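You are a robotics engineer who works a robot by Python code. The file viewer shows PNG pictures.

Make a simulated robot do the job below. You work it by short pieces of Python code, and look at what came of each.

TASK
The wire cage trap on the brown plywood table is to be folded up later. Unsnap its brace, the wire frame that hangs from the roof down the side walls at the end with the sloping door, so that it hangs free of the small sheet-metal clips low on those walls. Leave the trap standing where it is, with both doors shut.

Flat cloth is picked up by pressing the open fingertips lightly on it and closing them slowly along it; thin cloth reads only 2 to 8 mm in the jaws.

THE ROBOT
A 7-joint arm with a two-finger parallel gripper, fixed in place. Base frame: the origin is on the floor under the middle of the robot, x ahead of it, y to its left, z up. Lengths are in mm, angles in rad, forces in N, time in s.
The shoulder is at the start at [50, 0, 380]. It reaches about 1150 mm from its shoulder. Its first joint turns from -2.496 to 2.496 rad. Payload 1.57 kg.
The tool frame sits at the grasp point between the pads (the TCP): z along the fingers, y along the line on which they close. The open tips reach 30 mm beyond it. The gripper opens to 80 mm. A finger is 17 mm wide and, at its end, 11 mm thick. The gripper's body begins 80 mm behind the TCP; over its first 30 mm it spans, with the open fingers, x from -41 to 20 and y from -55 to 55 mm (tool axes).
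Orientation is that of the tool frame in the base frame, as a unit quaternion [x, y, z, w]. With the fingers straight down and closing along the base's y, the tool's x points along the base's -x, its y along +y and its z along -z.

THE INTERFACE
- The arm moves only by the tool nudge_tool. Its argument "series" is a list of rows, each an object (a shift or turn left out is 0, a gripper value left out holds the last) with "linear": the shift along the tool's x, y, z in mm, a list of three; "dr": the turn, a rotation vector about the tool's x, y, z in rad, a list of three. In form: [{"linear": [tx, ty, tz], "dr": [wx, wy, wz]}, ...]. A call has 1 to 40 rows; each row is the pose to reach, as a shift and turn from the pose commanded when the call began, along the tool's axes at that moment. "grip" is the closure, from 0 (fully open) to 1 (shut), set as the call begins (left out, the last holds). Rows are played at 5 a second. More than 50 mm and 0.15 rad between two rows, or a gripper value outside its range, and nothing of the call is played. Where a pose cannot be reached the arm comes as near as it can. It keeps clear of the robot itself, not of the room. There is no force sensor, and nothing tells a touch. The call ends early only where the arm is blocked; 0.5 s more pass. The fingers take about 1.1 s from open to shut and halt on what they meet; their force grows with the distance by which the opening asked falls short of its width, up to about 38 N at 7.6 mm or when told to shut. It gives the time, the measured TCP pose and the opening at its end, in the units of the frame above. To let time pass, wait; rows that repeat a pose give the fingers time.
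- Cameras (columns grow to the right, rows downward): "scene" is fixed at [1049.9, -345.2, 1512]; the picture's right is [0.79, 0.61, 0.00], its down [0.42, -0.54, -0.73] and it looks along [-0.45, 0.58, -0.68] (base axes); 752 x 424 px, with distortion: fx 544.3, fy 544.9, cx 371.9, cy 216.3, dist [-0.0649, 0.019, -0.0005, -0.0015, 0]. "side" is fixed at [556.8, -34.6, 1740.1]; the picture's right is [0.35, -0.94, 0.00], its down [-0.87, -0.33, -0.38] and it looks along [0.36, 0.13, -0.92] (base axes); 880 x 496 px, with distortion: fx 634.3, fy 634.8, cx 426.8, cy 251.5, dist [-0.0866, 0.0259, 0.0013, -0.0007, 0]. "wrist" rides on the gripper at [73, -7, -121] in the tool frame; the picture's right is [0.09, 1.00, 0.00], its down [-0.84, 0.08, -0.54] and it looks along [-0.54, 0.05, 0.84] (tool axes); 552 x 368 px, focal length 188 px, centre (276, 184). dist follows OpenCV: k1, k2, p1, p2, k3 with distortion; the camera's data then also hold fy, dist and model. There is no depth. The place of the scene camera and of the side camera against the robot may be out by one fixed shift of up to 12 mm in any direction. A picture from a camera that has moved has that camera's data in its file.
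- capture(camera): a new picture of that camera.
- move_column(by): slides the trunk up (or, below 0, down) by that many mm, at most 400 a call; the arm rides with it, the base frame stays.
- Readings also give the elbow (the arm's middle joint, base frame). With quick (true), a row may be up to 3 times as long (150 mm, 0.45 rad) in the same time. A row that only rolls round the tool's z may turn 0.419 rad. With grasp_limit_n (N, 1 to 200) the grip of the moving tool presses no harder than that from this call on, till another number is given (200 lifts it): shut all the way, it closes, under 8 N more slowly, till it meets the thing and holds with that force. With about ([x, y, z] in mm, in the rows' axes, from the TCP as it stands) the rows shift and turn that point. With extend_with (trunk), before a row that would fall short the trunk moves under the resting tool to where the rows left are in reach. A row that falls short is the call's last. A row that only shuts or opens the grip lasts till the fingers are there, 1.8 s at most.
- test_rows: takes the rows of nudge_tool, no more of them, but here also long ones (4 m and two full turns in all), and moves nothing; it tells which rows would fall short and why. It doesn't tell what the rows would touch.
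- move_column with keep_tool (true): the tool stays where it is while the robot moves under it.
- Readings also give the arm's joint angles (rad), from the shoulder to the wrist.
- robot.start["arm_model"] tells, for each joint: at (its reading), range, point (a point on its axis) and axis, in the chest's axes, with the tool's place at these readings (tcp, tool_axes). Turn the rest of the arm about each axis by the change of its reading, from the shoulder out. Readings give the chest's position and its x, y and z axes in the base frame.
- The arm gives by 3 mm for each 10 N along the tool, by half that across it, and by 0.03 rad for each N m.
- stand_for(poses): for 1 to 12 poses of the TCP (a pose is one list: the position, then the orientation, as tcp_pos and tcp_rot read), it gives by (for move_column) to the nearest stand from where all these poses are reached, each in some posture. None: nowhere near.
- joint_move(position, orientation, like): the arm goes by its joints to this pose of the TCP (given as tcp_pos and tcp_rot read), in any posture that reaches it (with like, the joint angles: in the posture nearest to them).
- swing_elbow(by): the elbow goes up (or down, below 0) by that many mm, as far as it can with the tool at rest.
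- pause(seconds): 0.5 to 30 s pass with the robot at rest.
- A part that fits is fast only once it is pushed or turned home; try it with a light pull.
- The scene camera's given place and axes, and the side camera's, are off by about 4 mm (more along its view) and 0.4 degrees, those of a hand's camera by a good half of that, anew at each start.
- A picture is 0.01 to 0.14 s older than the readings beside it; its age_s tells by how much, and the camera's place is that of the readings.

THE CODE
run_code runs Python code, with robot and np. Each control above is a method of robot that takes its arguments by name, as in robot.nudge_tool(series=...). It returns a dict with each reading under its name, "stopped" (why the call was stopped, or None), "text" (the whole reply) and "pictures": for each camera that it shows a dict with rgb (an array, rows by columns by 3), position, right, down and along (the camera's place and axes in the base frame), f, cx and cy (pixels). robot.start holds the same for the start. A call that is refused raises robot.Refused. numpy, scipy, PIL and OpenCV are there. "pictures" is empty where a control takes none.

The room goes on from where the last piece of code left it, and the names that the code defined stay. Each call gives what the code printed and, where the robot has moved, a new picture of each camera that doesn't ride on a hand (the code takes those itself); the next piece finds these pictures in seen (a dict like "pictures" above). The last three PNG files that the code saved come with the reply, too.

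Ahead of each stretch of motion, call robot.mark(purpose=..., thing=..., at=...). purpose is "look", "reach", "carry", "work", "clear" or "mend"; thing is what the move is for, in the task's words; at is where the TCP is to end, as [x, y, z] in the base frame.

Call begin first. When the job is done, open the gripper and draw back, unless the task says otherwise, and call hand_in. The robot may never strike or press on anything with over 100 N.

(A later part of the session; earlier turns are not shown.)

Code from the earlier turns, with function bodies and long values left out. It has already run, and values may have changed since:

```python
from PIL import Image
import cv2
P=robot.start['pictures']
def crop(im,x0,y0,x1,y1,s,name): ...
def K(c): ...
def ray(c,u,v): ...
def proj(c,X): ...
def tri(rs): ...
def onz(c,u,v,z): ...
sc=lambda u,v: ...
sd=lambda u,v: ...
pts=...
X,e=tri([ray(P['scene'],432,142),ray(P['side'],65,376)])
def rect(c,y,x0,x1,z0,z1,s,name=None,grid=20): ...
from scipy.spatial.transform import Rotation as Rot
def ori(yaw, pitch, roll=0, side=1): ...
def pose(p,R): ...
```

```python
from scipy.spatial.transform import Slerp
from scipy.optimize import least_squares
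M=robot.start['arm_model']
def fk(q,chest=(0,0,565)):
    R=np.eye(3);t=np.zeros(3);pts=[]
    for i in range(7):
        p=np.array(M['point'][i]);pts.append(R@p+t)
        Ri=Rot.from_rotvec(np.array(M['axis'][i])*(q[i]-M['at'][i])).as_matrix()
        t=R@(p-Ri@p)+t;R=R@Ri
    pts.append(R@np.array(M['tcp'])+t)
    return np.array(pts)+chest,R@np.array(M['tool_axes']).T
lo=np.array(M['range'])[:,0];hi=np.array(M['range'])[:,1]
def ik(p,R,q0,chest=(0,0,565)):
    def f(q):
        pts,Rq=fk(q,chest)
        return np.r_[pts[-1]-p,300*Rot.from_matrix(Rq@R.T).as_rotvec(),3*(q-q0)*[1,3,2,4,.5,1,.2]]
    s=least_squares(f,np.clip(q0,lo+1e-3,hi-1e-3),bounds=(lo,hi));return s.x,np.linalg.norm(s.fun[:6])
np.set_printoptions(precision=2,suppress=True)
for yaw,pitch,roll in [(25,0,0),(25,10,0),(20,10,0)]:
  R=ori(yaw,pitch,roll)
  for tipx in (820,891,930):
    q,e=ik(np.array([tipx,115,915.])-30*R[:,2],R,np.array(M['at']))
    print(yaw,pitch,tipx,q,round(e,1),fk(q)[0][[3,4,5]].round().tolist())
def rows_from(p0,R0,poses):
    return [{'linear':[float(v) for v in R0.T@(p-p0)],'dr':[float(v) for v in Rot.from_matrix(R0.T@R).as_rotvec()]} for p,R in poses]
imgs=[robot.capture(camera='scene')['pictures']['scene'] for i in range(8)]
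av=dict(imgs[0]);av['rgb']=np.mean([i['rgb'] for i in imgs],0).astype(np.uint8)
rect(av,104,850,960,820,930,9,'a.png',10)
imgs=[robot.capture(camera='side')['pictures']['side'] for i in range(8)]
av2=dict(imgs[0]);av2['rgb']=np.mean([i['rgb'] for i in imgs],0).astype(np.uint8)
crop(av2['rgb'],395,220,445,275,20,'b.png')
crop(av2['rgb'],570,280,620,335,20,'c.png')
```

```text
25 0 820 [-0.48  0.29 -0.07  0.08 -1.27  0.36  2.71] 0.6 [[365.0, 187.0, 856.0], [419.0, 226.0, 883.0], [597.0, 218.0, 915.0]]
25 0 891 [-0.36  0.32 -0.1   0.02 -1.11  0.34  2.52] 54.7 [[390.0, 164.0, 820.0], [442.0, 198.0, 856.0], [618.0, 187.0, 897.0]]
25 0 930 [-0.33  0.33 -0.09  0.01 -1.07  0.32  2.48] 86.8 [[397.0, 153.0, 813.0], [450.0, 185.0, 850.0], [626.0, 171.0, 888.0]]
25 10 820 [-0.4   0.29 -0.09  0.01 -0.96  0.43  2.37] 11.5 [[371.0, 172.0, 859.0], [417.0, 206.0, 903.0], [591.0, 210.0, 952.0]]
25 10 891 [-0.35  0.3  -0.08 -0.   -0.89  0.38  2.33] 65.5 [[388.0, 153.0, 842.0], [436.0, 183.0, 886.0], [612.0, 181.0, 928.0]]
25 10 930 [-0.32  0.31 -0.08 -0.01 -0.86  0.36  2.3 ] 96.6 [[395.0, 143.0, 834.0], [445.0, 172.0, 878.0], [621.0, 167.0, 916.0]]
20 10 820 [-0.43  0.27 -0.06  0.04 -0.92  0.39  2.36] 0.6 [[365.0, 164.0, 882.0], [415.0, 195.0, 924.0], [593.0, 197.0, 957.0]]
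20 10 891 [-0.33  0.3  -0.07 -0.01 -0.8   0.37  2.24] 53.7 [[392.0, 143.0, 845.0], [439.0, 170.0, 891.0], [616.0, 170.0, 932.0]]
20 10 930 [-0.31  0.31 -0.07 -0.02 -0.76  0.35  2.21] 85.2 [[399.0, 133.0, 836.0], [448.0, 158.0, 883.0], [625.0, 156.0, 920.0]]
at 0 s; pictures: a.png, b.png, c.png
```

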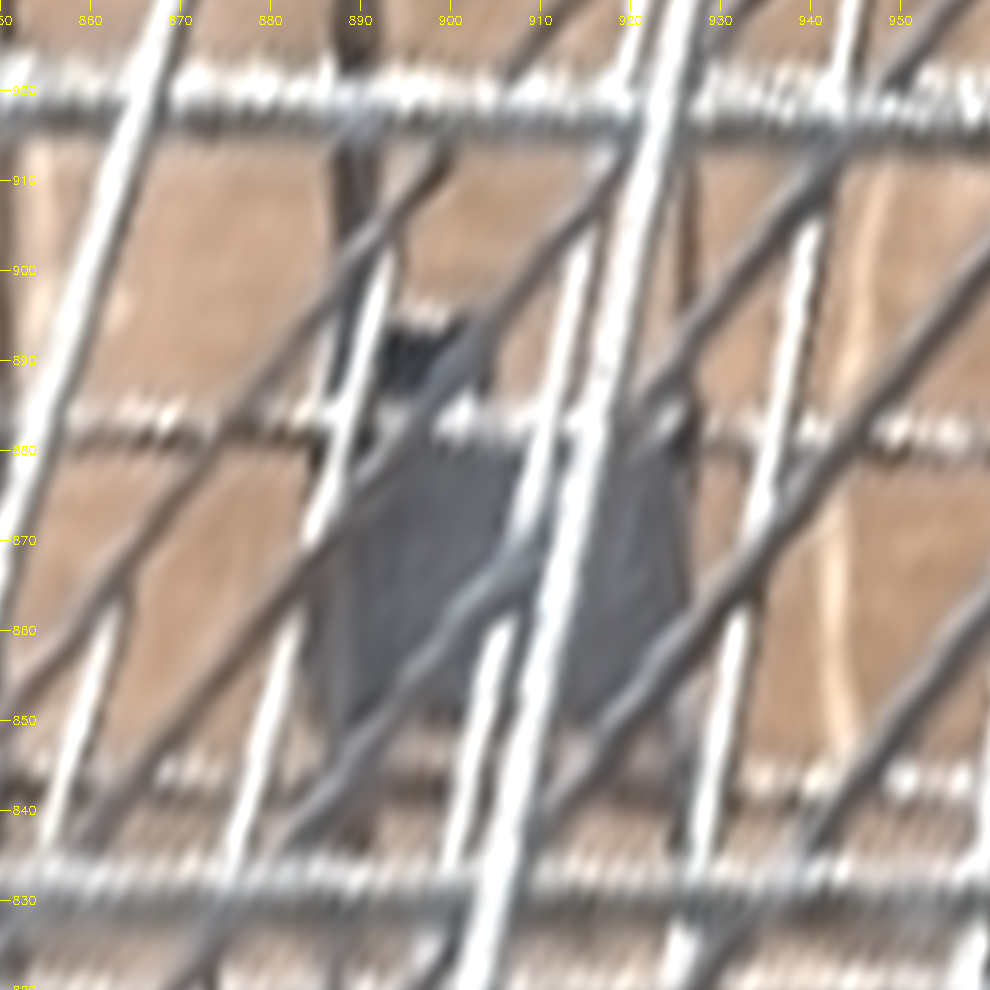

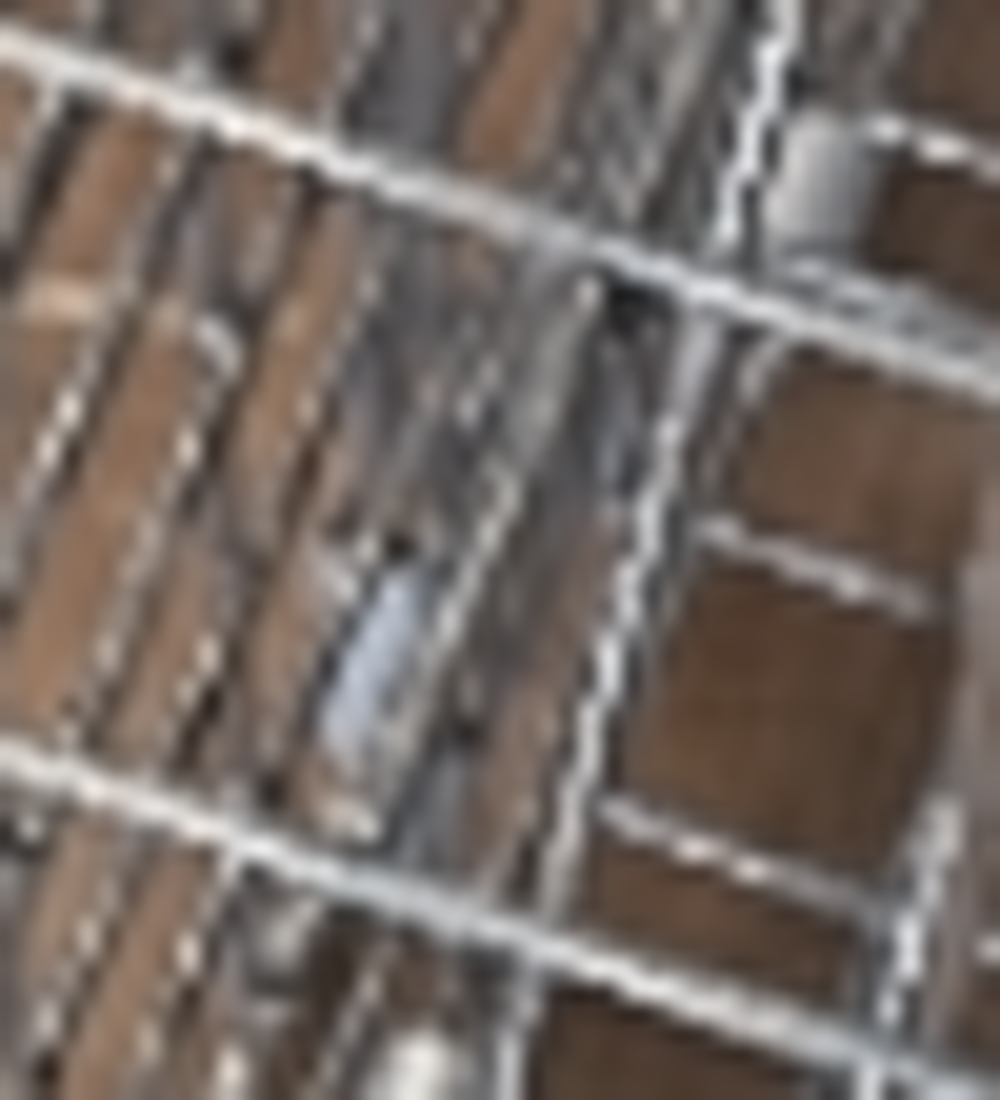

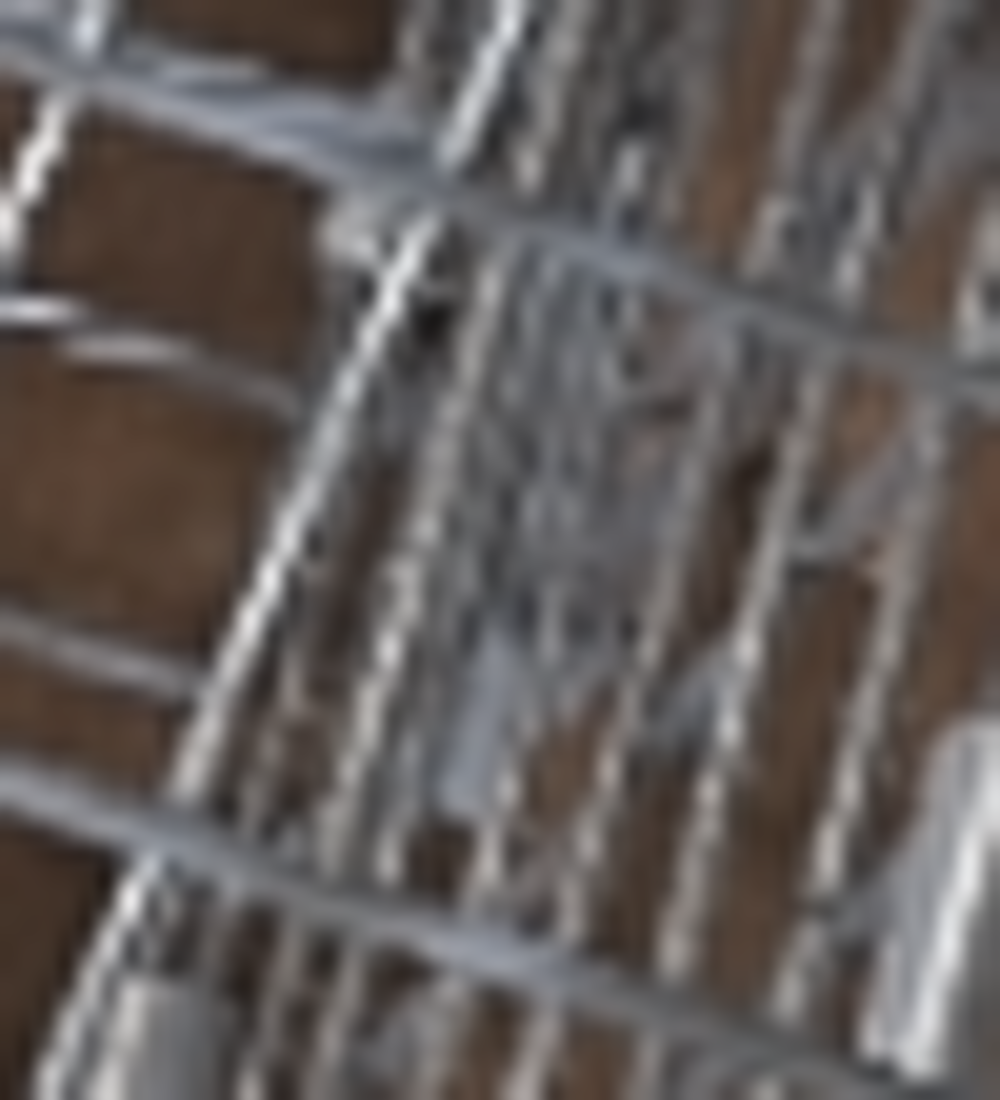

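```python
robot.mark(purpose='reach',thing='brace of the wire cage trap',at=[395,43,837])
r=robot.move_column(by=100)
print(r['text'])
pc=np.array(r['tcp_pos']);Rc=Rot.from_quat(r['tcp_rot']).as_matrix()
def smooth(n): 
    t=np.arange(1,n+1)/n; return t*t*(3-2*t)*0.6+0.4*t
def bez(ctrl,t):
    c=[np.array(x,float) for x in ctrl]
    while len(c)>1: c=[(1-t)*a+t*b for a,b in zip(c[:-1],c[1:])]
    return c[0]
Rw=ori(25,8)
tip1=np.array([810,160,925.])
p1=tip1-30*Rw[:,2]
sl=Slerp([0,1],Rot.from_matrix([Rc,Rw]))
print('angle',np.linalg.norm(Rot.from_matrix(Rc.T@Rw).as_rotvec()))
path=[(bez([pc,pc+[60,20,70],p1+[-170,20,25],p1],t),sl(min(1,t*1.1)).as_matrix()) for t in smooth(24)]
for p,R in path: print(p.round(),(p+30*R[:,2]).round(),(p+R@[73,-7,-121]).round(),(p-215*R[:,2]).round())
path2=path+[(np.array([880,115,915.])-30*Rw[:,2],Rw),(np.array([925,115,915.])-30*Rw[:,2],Rw)]
print(robot.test_rows(series=rows_from(pc,Rc,path2))['text'])
```

```text
time_s: 1.8
tcp_pos: [395.3, 41.6, 836.1]
tcp_rot: [0.001, 1.0, -0.001, -0.001]
width: 80.1
joint angles: [-0.405, -0.024, 0.145, 0.325, -0.307, 0.635, 0.325]
elbow: [165.3, -33.6, 1086.0]
trunk travel left (down, up): [-200.0, 10.0]
chest position: [-0.1, 1.0, 562.2]
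chest axes: [[1.0, 0.0, -0.0005], [0.0, 1.0, -0.0009], [0.0005, 0.0009, 1.0]]
angle 2.3071203605977257
[399.  43. 840.] [400.  43. 810.] [322.  37. 959.] [ 393.   39. 1055.]
[404.  45. 845.] [406.  46. 816.] [323.  39. 961.] [ 389.   36. 1060.]
[411.  48. 852.] [414.  50. 822.] [323.  43. 963.] [ 385.   34. 1065.]
[419.  52. 859.] [424.  55. 829.] [326.  49. 965.] [ 381.   33. 1069.]
[429.  57. 866.] [436.  61. 837.] [329.  57. 966.] [ 376.   33. 1073.]
[441.  64. 874.] [450.  68. 846.] [335.  68. 968.] [ 373.   36. 1076.]
[454.  72. 882.] [466.  76. 855.] [342.  80. 968.] [ 370.   41. 1077.]
[470.  80. 890.] [484.  85. 864.] [353.  95. 968.] [ 368.   48. 1077.]
[487.  90. 898.] [504.  94. 873.] [366. 112. 968.] [ 368.   59. 1074.]
[506. 101. 905.] [525. 104. 882.] [382. 130. 966.] [ 371.   73. 1070.]
[526. 111. 912.] [547. 114. 891.] [401. 150. 965.] [ 376.   89. 1064.]
[548. 122. 918.] [571. 124. 899.] [422. 170. 963.] [ 383.  107. 1056.]
[571. 132. 924.] [595. 133. 906.] [447. 190. 960.] [ 394.  127. 1046.]
[594. 142. 928.] [620. 141. 913.] [473. 210. 958.] [ 408.  147. 1036.]
[617. 151. 931.] [644. 148. 918.] [501. 228. 955.] [ 424.  169. 1024.]
[641. 158. 934.] [668. 154. 923.] [530. 245. 953.] [ 443.  189. 1013.]
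[664. 164. 935.] [692. 158. 926.] [560. 259. 951.] [ 464.  209. 1001.]
[686. 169. 936.] [714. 161. 928.] [589. 271. 949.] [486. 227. 990.]
[707. 172. 936.] [735. 162. 930.] [618. 281. 947.] [509. 244. 979.]
[727. 174. 935.] [754. 162. 930.] [645. 289. 945.] [532. 258. 969.]
[745. 175. 934.] [772. 162. 929.] [666. 292. 944.] [552. 265. 964.]
[760. 174. 932.] [787. 162. 928.] [682. 292. 942.] [567. 264. 962.]
[773. 174. 931.] [800. 161. 926.] [694. 291. 940.] [580. 264. 960.]
[783. 173. 929.] [810. 160. 925.] [704. 290. 939.] [590. 263. 959.]
every row is in reach
at 2 s; pictures: scene, side
```

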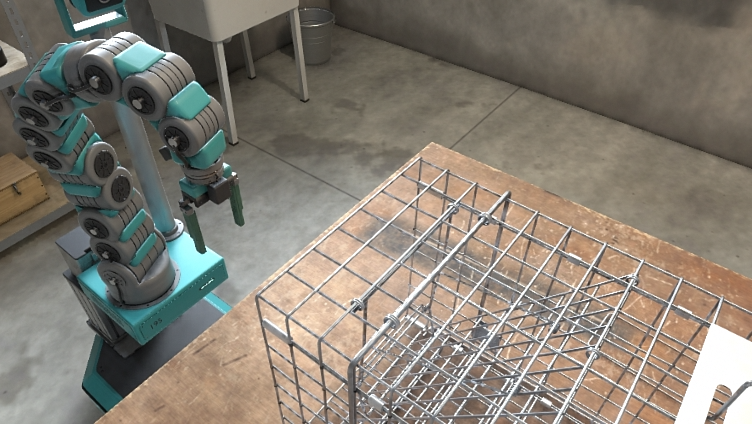

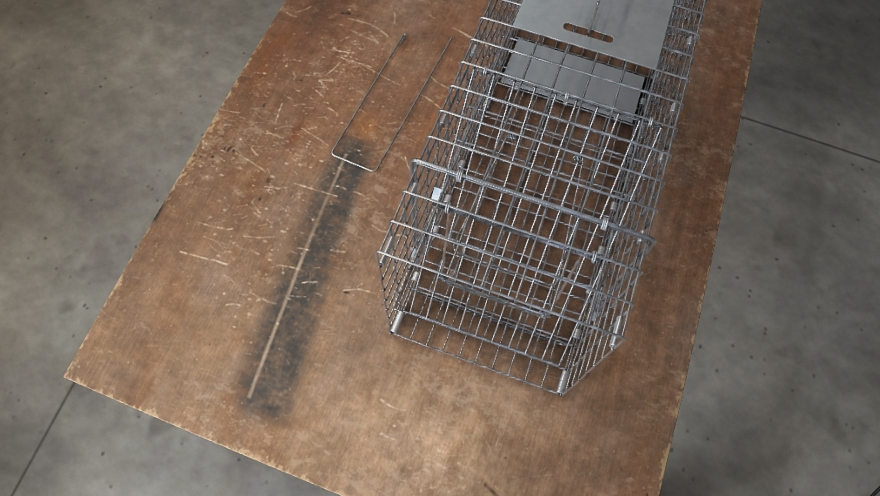

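```python
robot.mark(purpose='reach',thing='brace of the wire cage trap',at=[float(v) for v in p1])
r=robot.nudge_tool(series=rows_from(pc,Rc,path),grip=1.0)
print(r['text'])
pc,Rc=path[-1]
def wr(n=4):
    ims=[robot.capture(camera='wrist')['pictures']['wrist'] for i in range(n)]
    c=dict(ims[-1]);c['rgb']=np.mean([i['rgb'] for i in ims],0).astype(np.uint8);return c
W=[wr()]
Image.fromarray(cv2.resize(np.rot90(W[-1]['rgb']),None,fx=3,fy=3,interpolation=cv2.INTER_CUBIC)).save('a.png')
rect(W[-1],108,840,970,800,950,7,'b.png',10)
```

```text
time_s: 8.3
tcp_pos: [781.4, 171.6, 930.5]
tcp_rot: [0.638, 0.406, 0.354, 0.551]
width: 0.0
joint angles: [0.377, 0.14, -0.525, 0.127, -0.318, 0.332, 2.808]
elbow: [331.2, 190.3, 932.2]
joints allow a turn about the tool's z of: [0.175, -6.109]
trunk travel left (down, up): [-200.0, 10.0]
chest position: [1.2, 1.6, 562.7]
chest axes: [[1.0, 0.0001, -0.0018], [-0.0001, 1.0, -0.0021], [0.0018, 0.0021, 1.0]]
at 8 s; pictures: scene, side, a.png, b.png
```

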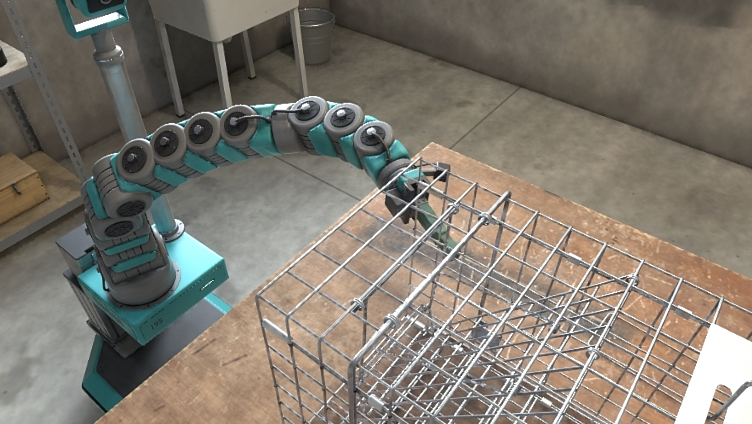

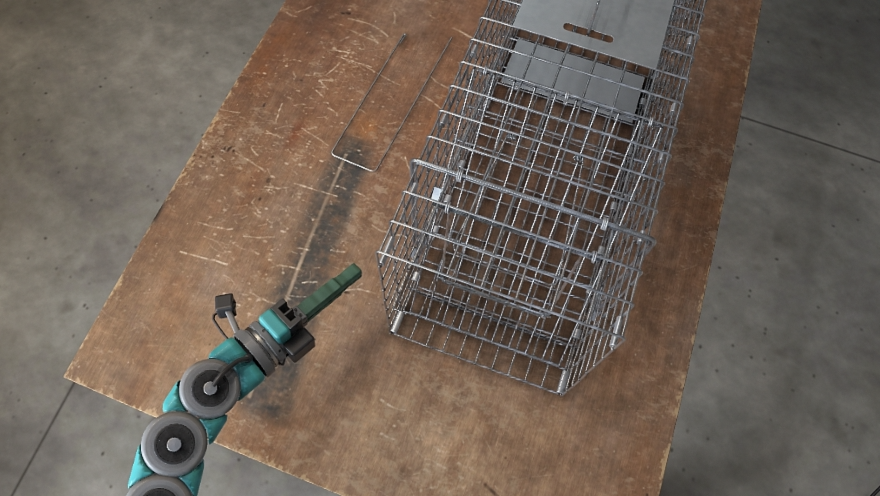

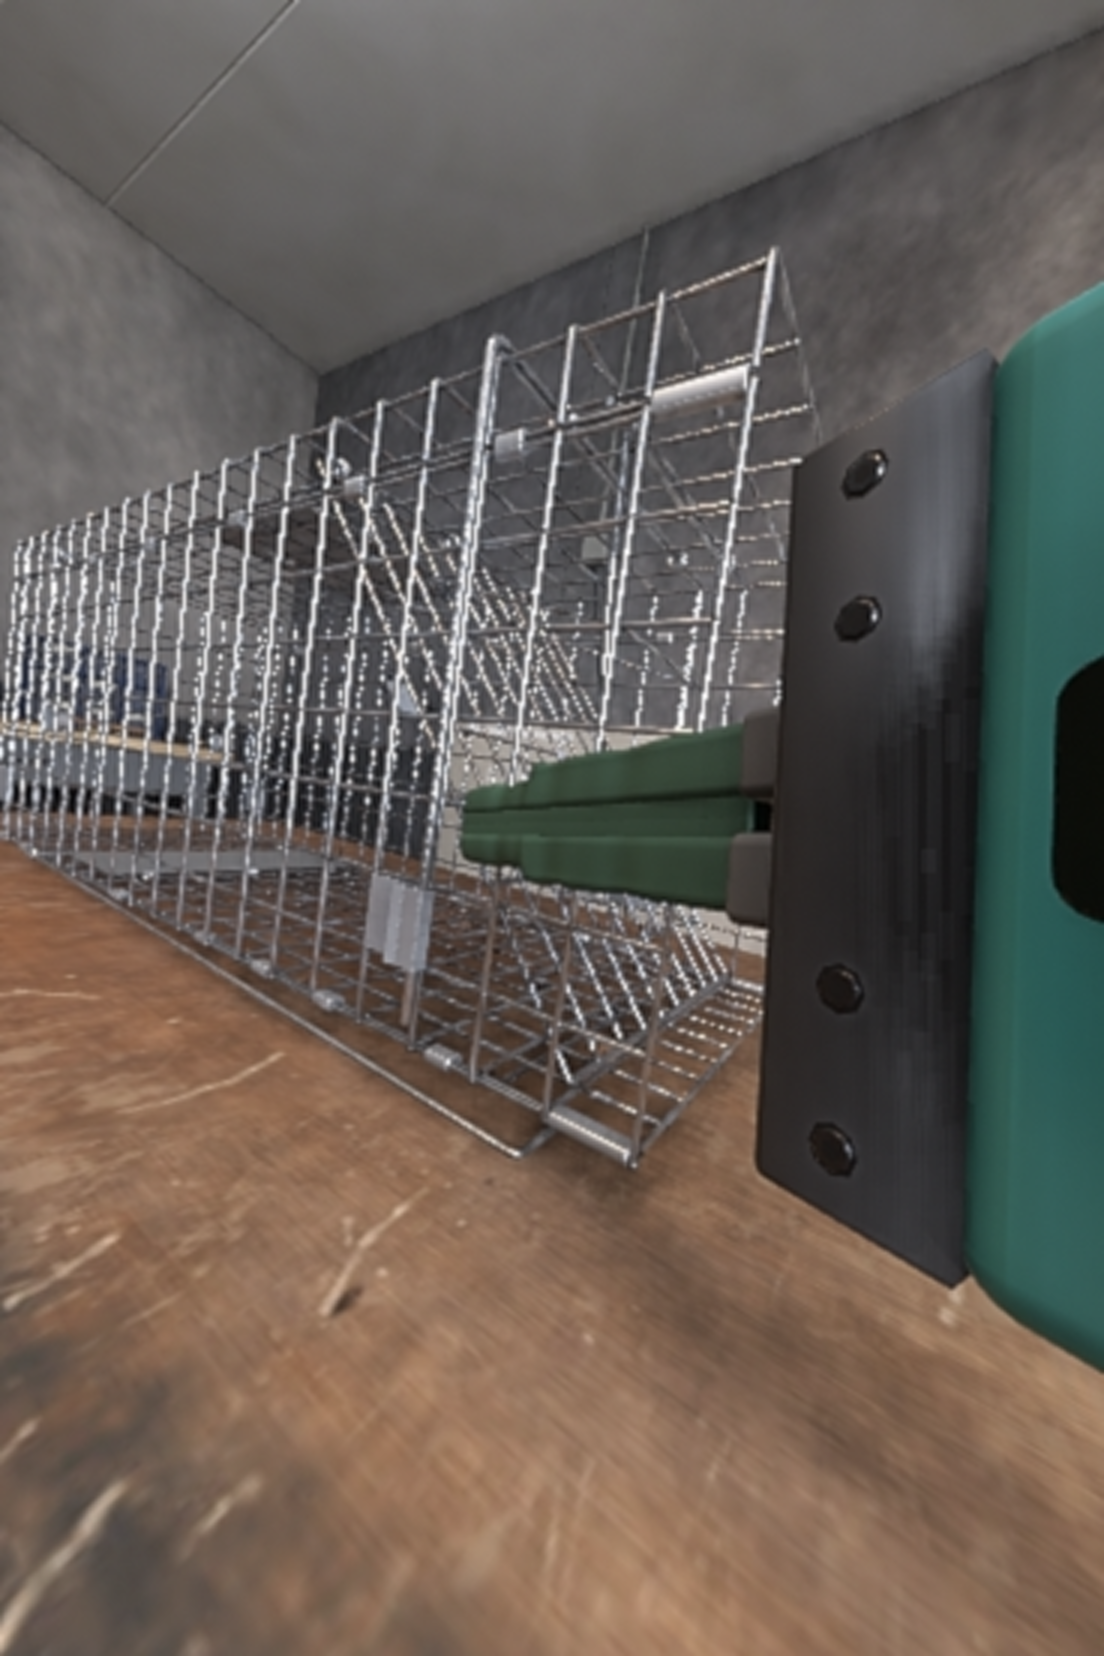

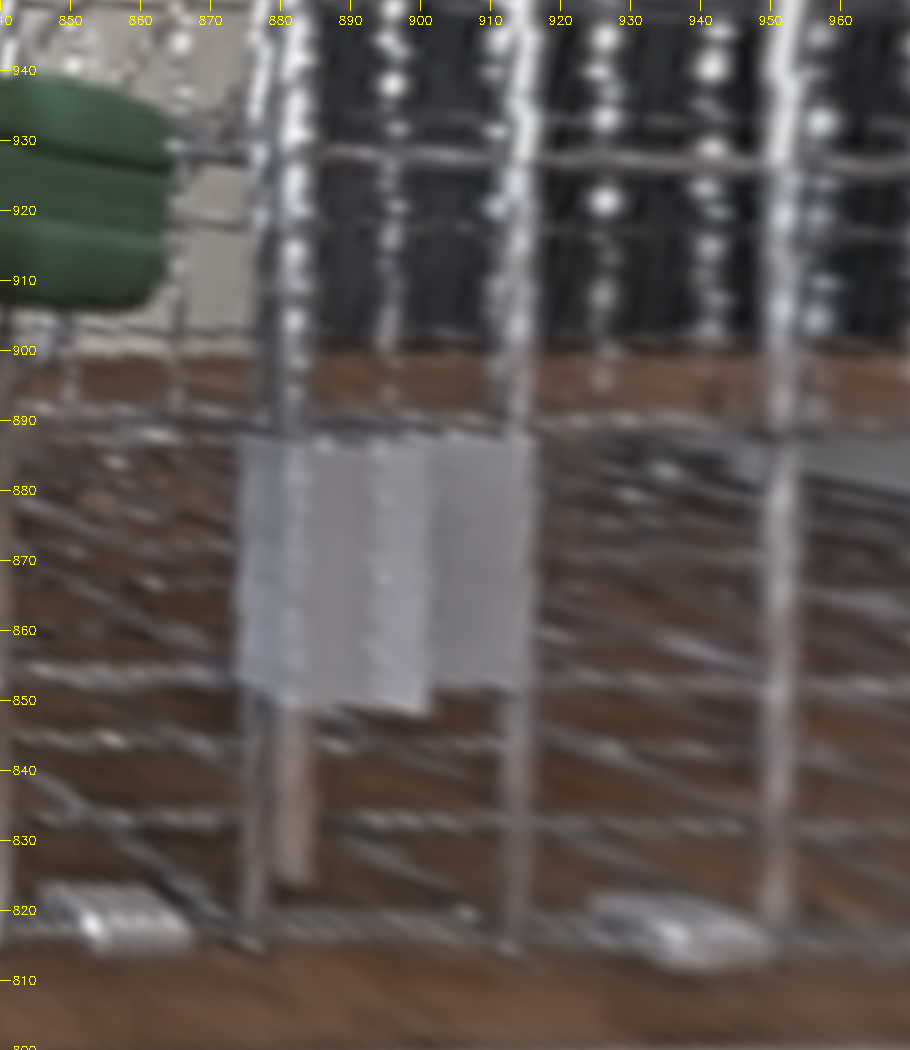

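```python
def avg(cam,n=6):
    ims=[robot.capture(camera=cam)['pictures'][cam] for i in range(n)]
    c=dict(ims[-1]);c['rgb']=np.mean([i['rgb'] for i in ims],0).astype(np.uint8);return c
S1=avg('scene');D1=avg('side')
pm=np.array(r['tcp_pos']);Rm=Rot.from_quat(r['tcp_rot']).as_matrix()
print(pc,pm,Rot.from_matrix(Rc.T@Rm).as_rotvec())
def over(c,pts,x0,y0,x1,y1,s,name,lines=()):
    im=cv2.resize(c['rgb'][y0:y1,x0:x1],None,fx=s,fy=s,interpolation=cv2.INTER_CUBIC)
    f=lambda X:(proj(c,X)-[x0,y0]+.5)*s-.5
    if len(pts):
        for u,v in f(pts): cv2.circle(im,(int(round(u)),int(round(v))),2,(255,0,0),-1)
    for L in lines:
        cv2.polylines(im,[f(L).round().astype(np.int32)],False,(255,255,0),1)
    if name: Image.fromarray(im).save(name)
    return im
tipc=np.array([[sx*8.5,sy*11,30] for sx,sy in [(1,1),(1,-1),(-1,-1),(-1,1),(1,1)]])
T=pm+tipc@Rm.T
over(D1,[pm],270,240,380,350,10,'a.png',[T])
over(S1,[pm],390,180,480,270,12,'b.png',[T])
over(W[-1],[pm],240,130,330,220,12,'c.png',[T])
```

```text
[783.08 172.56 929.18] [781.4 171.6 930.5] [0. 0. 0.]
at 8 s; pictures: a.png, b.png, c.png
```

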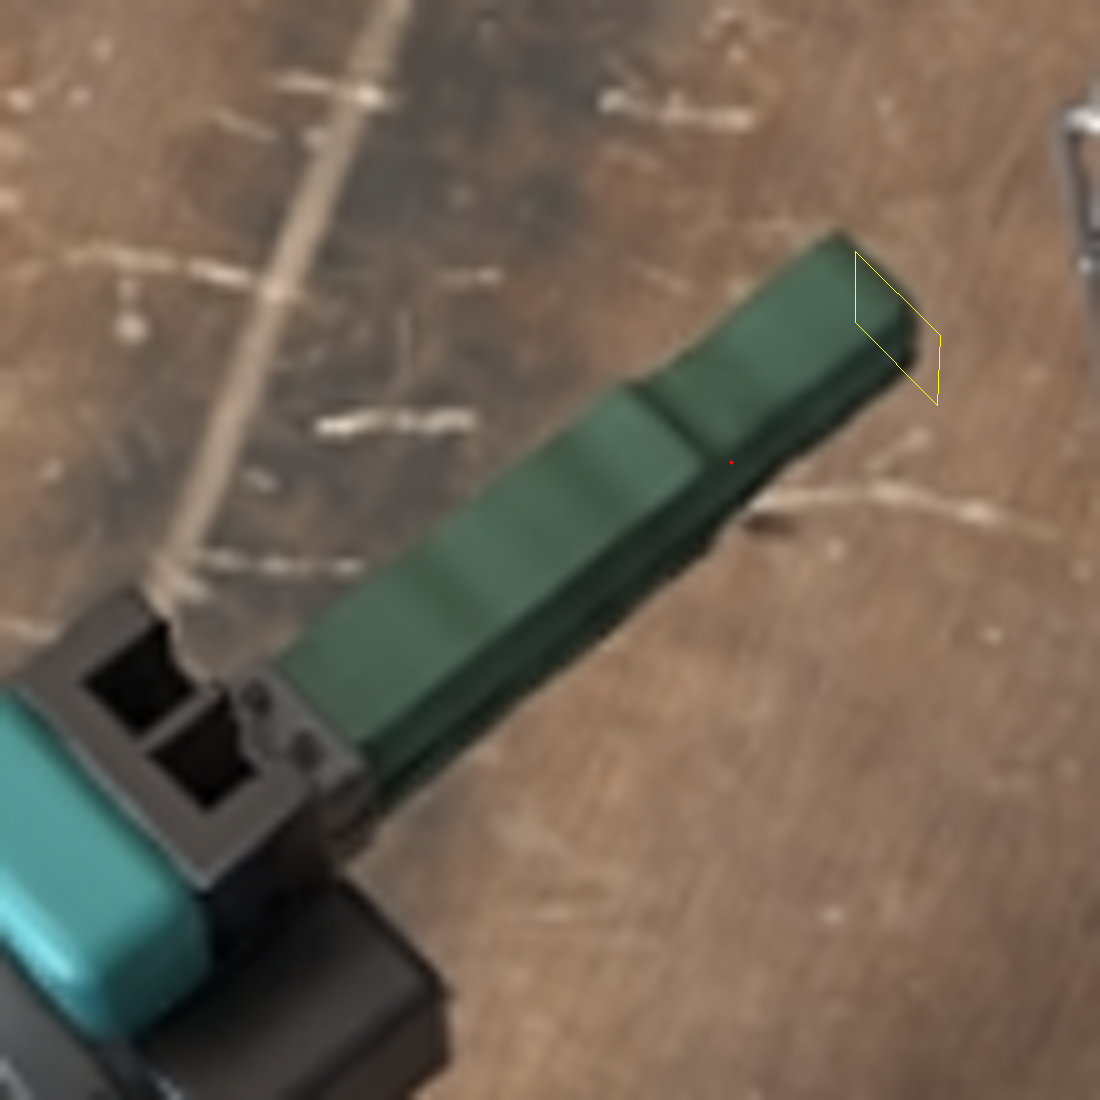

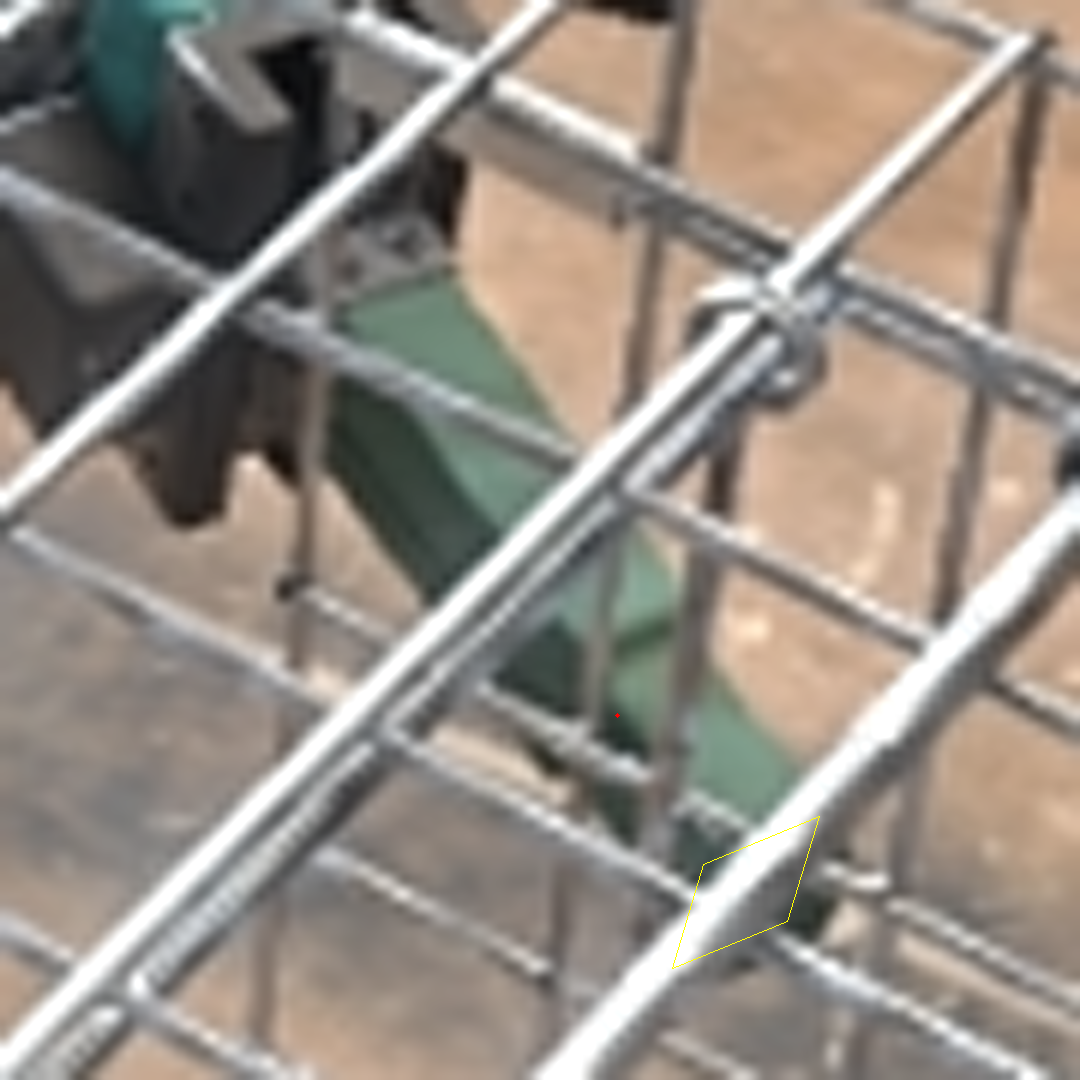

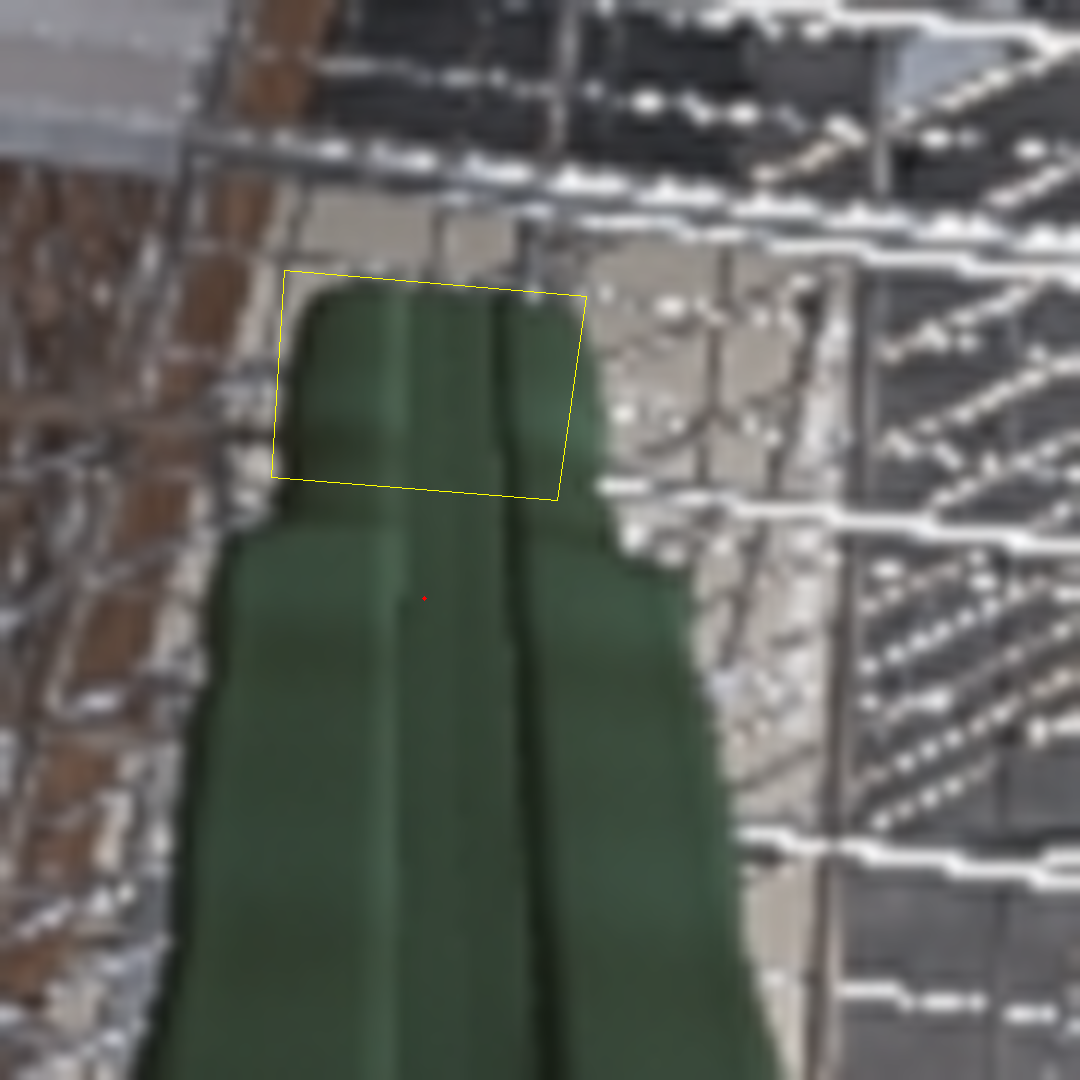

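```python
rect(W[-1],104,750,1060,780,1140,3.5,'a.png')
print({k:v for k,v in W[-1].items() if k!='rgb'})
```

```text
{'position': array([702.1, 289.9, 942. ]), 'right': array([0.16, 0.02, 0.99]), 'down': array([-0.83, -0.54,  0.15]), 'along': array([ 0.54, -0.84, -0.07]), 'f': 187.8, 'cx': 276.0, 'cy': 184.0, 'age_s': 0.087}
at 8 s; pictures: a.png
```

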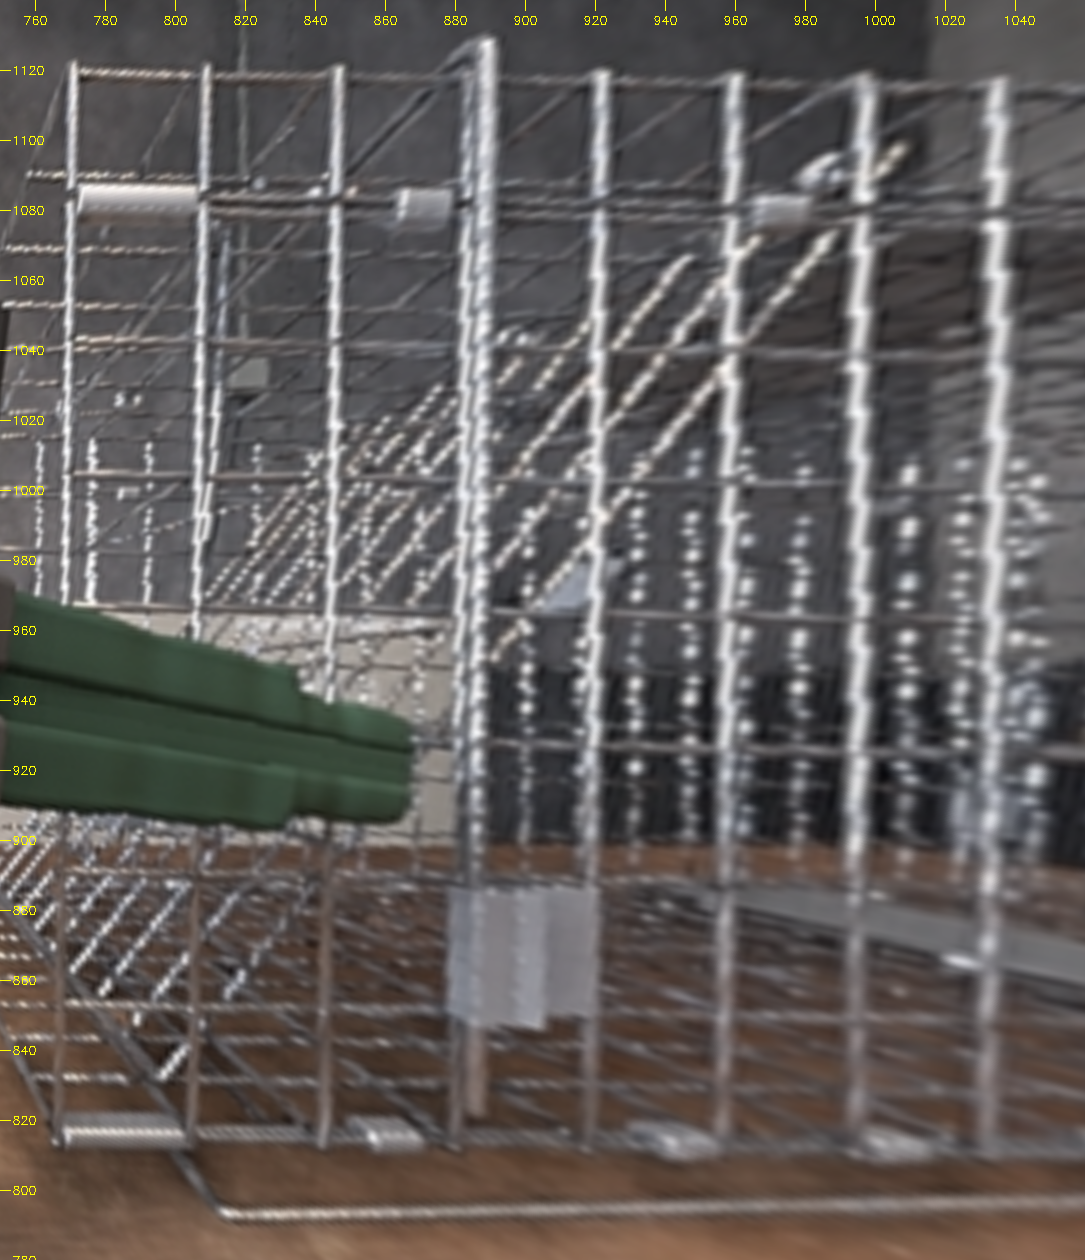

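```python
def go(targets,n,grip=None,ease=True):
    global pc,Rc,r,pm,Rm
    ts=smooth(n) if ease else np.arange(1,n+1)/n
    p_end,R_end=targets[-1]
    sl=Slerp([0,1],Rot.from_matrix([Rc,R_end]))
    path=[(bez([pc]+[t[0] for t in targets],t),sl(min(t,1)).as_matrix()) for t in ts]
    rows=rows_from(pc,Rc,path)
    tr=robot.test_rows(series=rows)['text']
    if 'every row' not in tr:
        print(tr);return None
    r=robot.nudge_tool(series=rows) if grip is None else robot.nudge_tool(series=rows,grip=grip)
    print(r['text'])
    pc,Rc=path[-1]
    pm=np.array(r['tcp_pos']);Rm=Rot.from_quat(r['tcp_rot']).as_matrix()
    print('tip measured',pm+30*Rm[:,2],'inner corner',pm+Rm@[-8.5,0,30])
    return r
PM=[(pm,Rm)]
p2=np.array([866,119,909.])-30*Rw[:,2]
robot.mark(purpose='reach',thing='brace of the wire cage trap',at=[float(v) for v in p2])
go([(p2,Rw)],7)
W.append(wr());PM.append((pm,Rm))
Image.fromarray(cv2.resize(np.rot90(W[-1]['rgb']),None,fx=3,fy=3,interpolation=cv2.INTER_CUBIC)).save('a.png')
rect(W[-1],102,780,1060,780,1140,3.5,'b.png')
rect(W[-1],102,840,970,800,950,7,'c.png',10)
```

```text
time_s: 10.3
tcp_pos: [837.8, 131.0, 914.8]
tcp_rot: [0.637, 0.406, 0.354, 0.552]
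width: 0.0
joint angles: [0.452, 0.213, -0.506, 0.073, -0.478, 0.344, 2.779]
elbow: [391.5, 145.4, 909.1]
joints allow a turn about the tool's z of: [0.873, -5.934]
trunk travel left (down, up): [-200.0, 10.0]
chest position: [1.5, 1.4, 562.7]
chest axes: [[1.0, 0.0, -0.0022], [0.0, 1.0, -0.0018], [0.0022, 0.0018, 1.0]]
tip measured [864.76 118.53 910.59] inner corner [861.19 110.82 910.56]
at 10 s; pictures: scene, side, a.png, b.png, c.png
```

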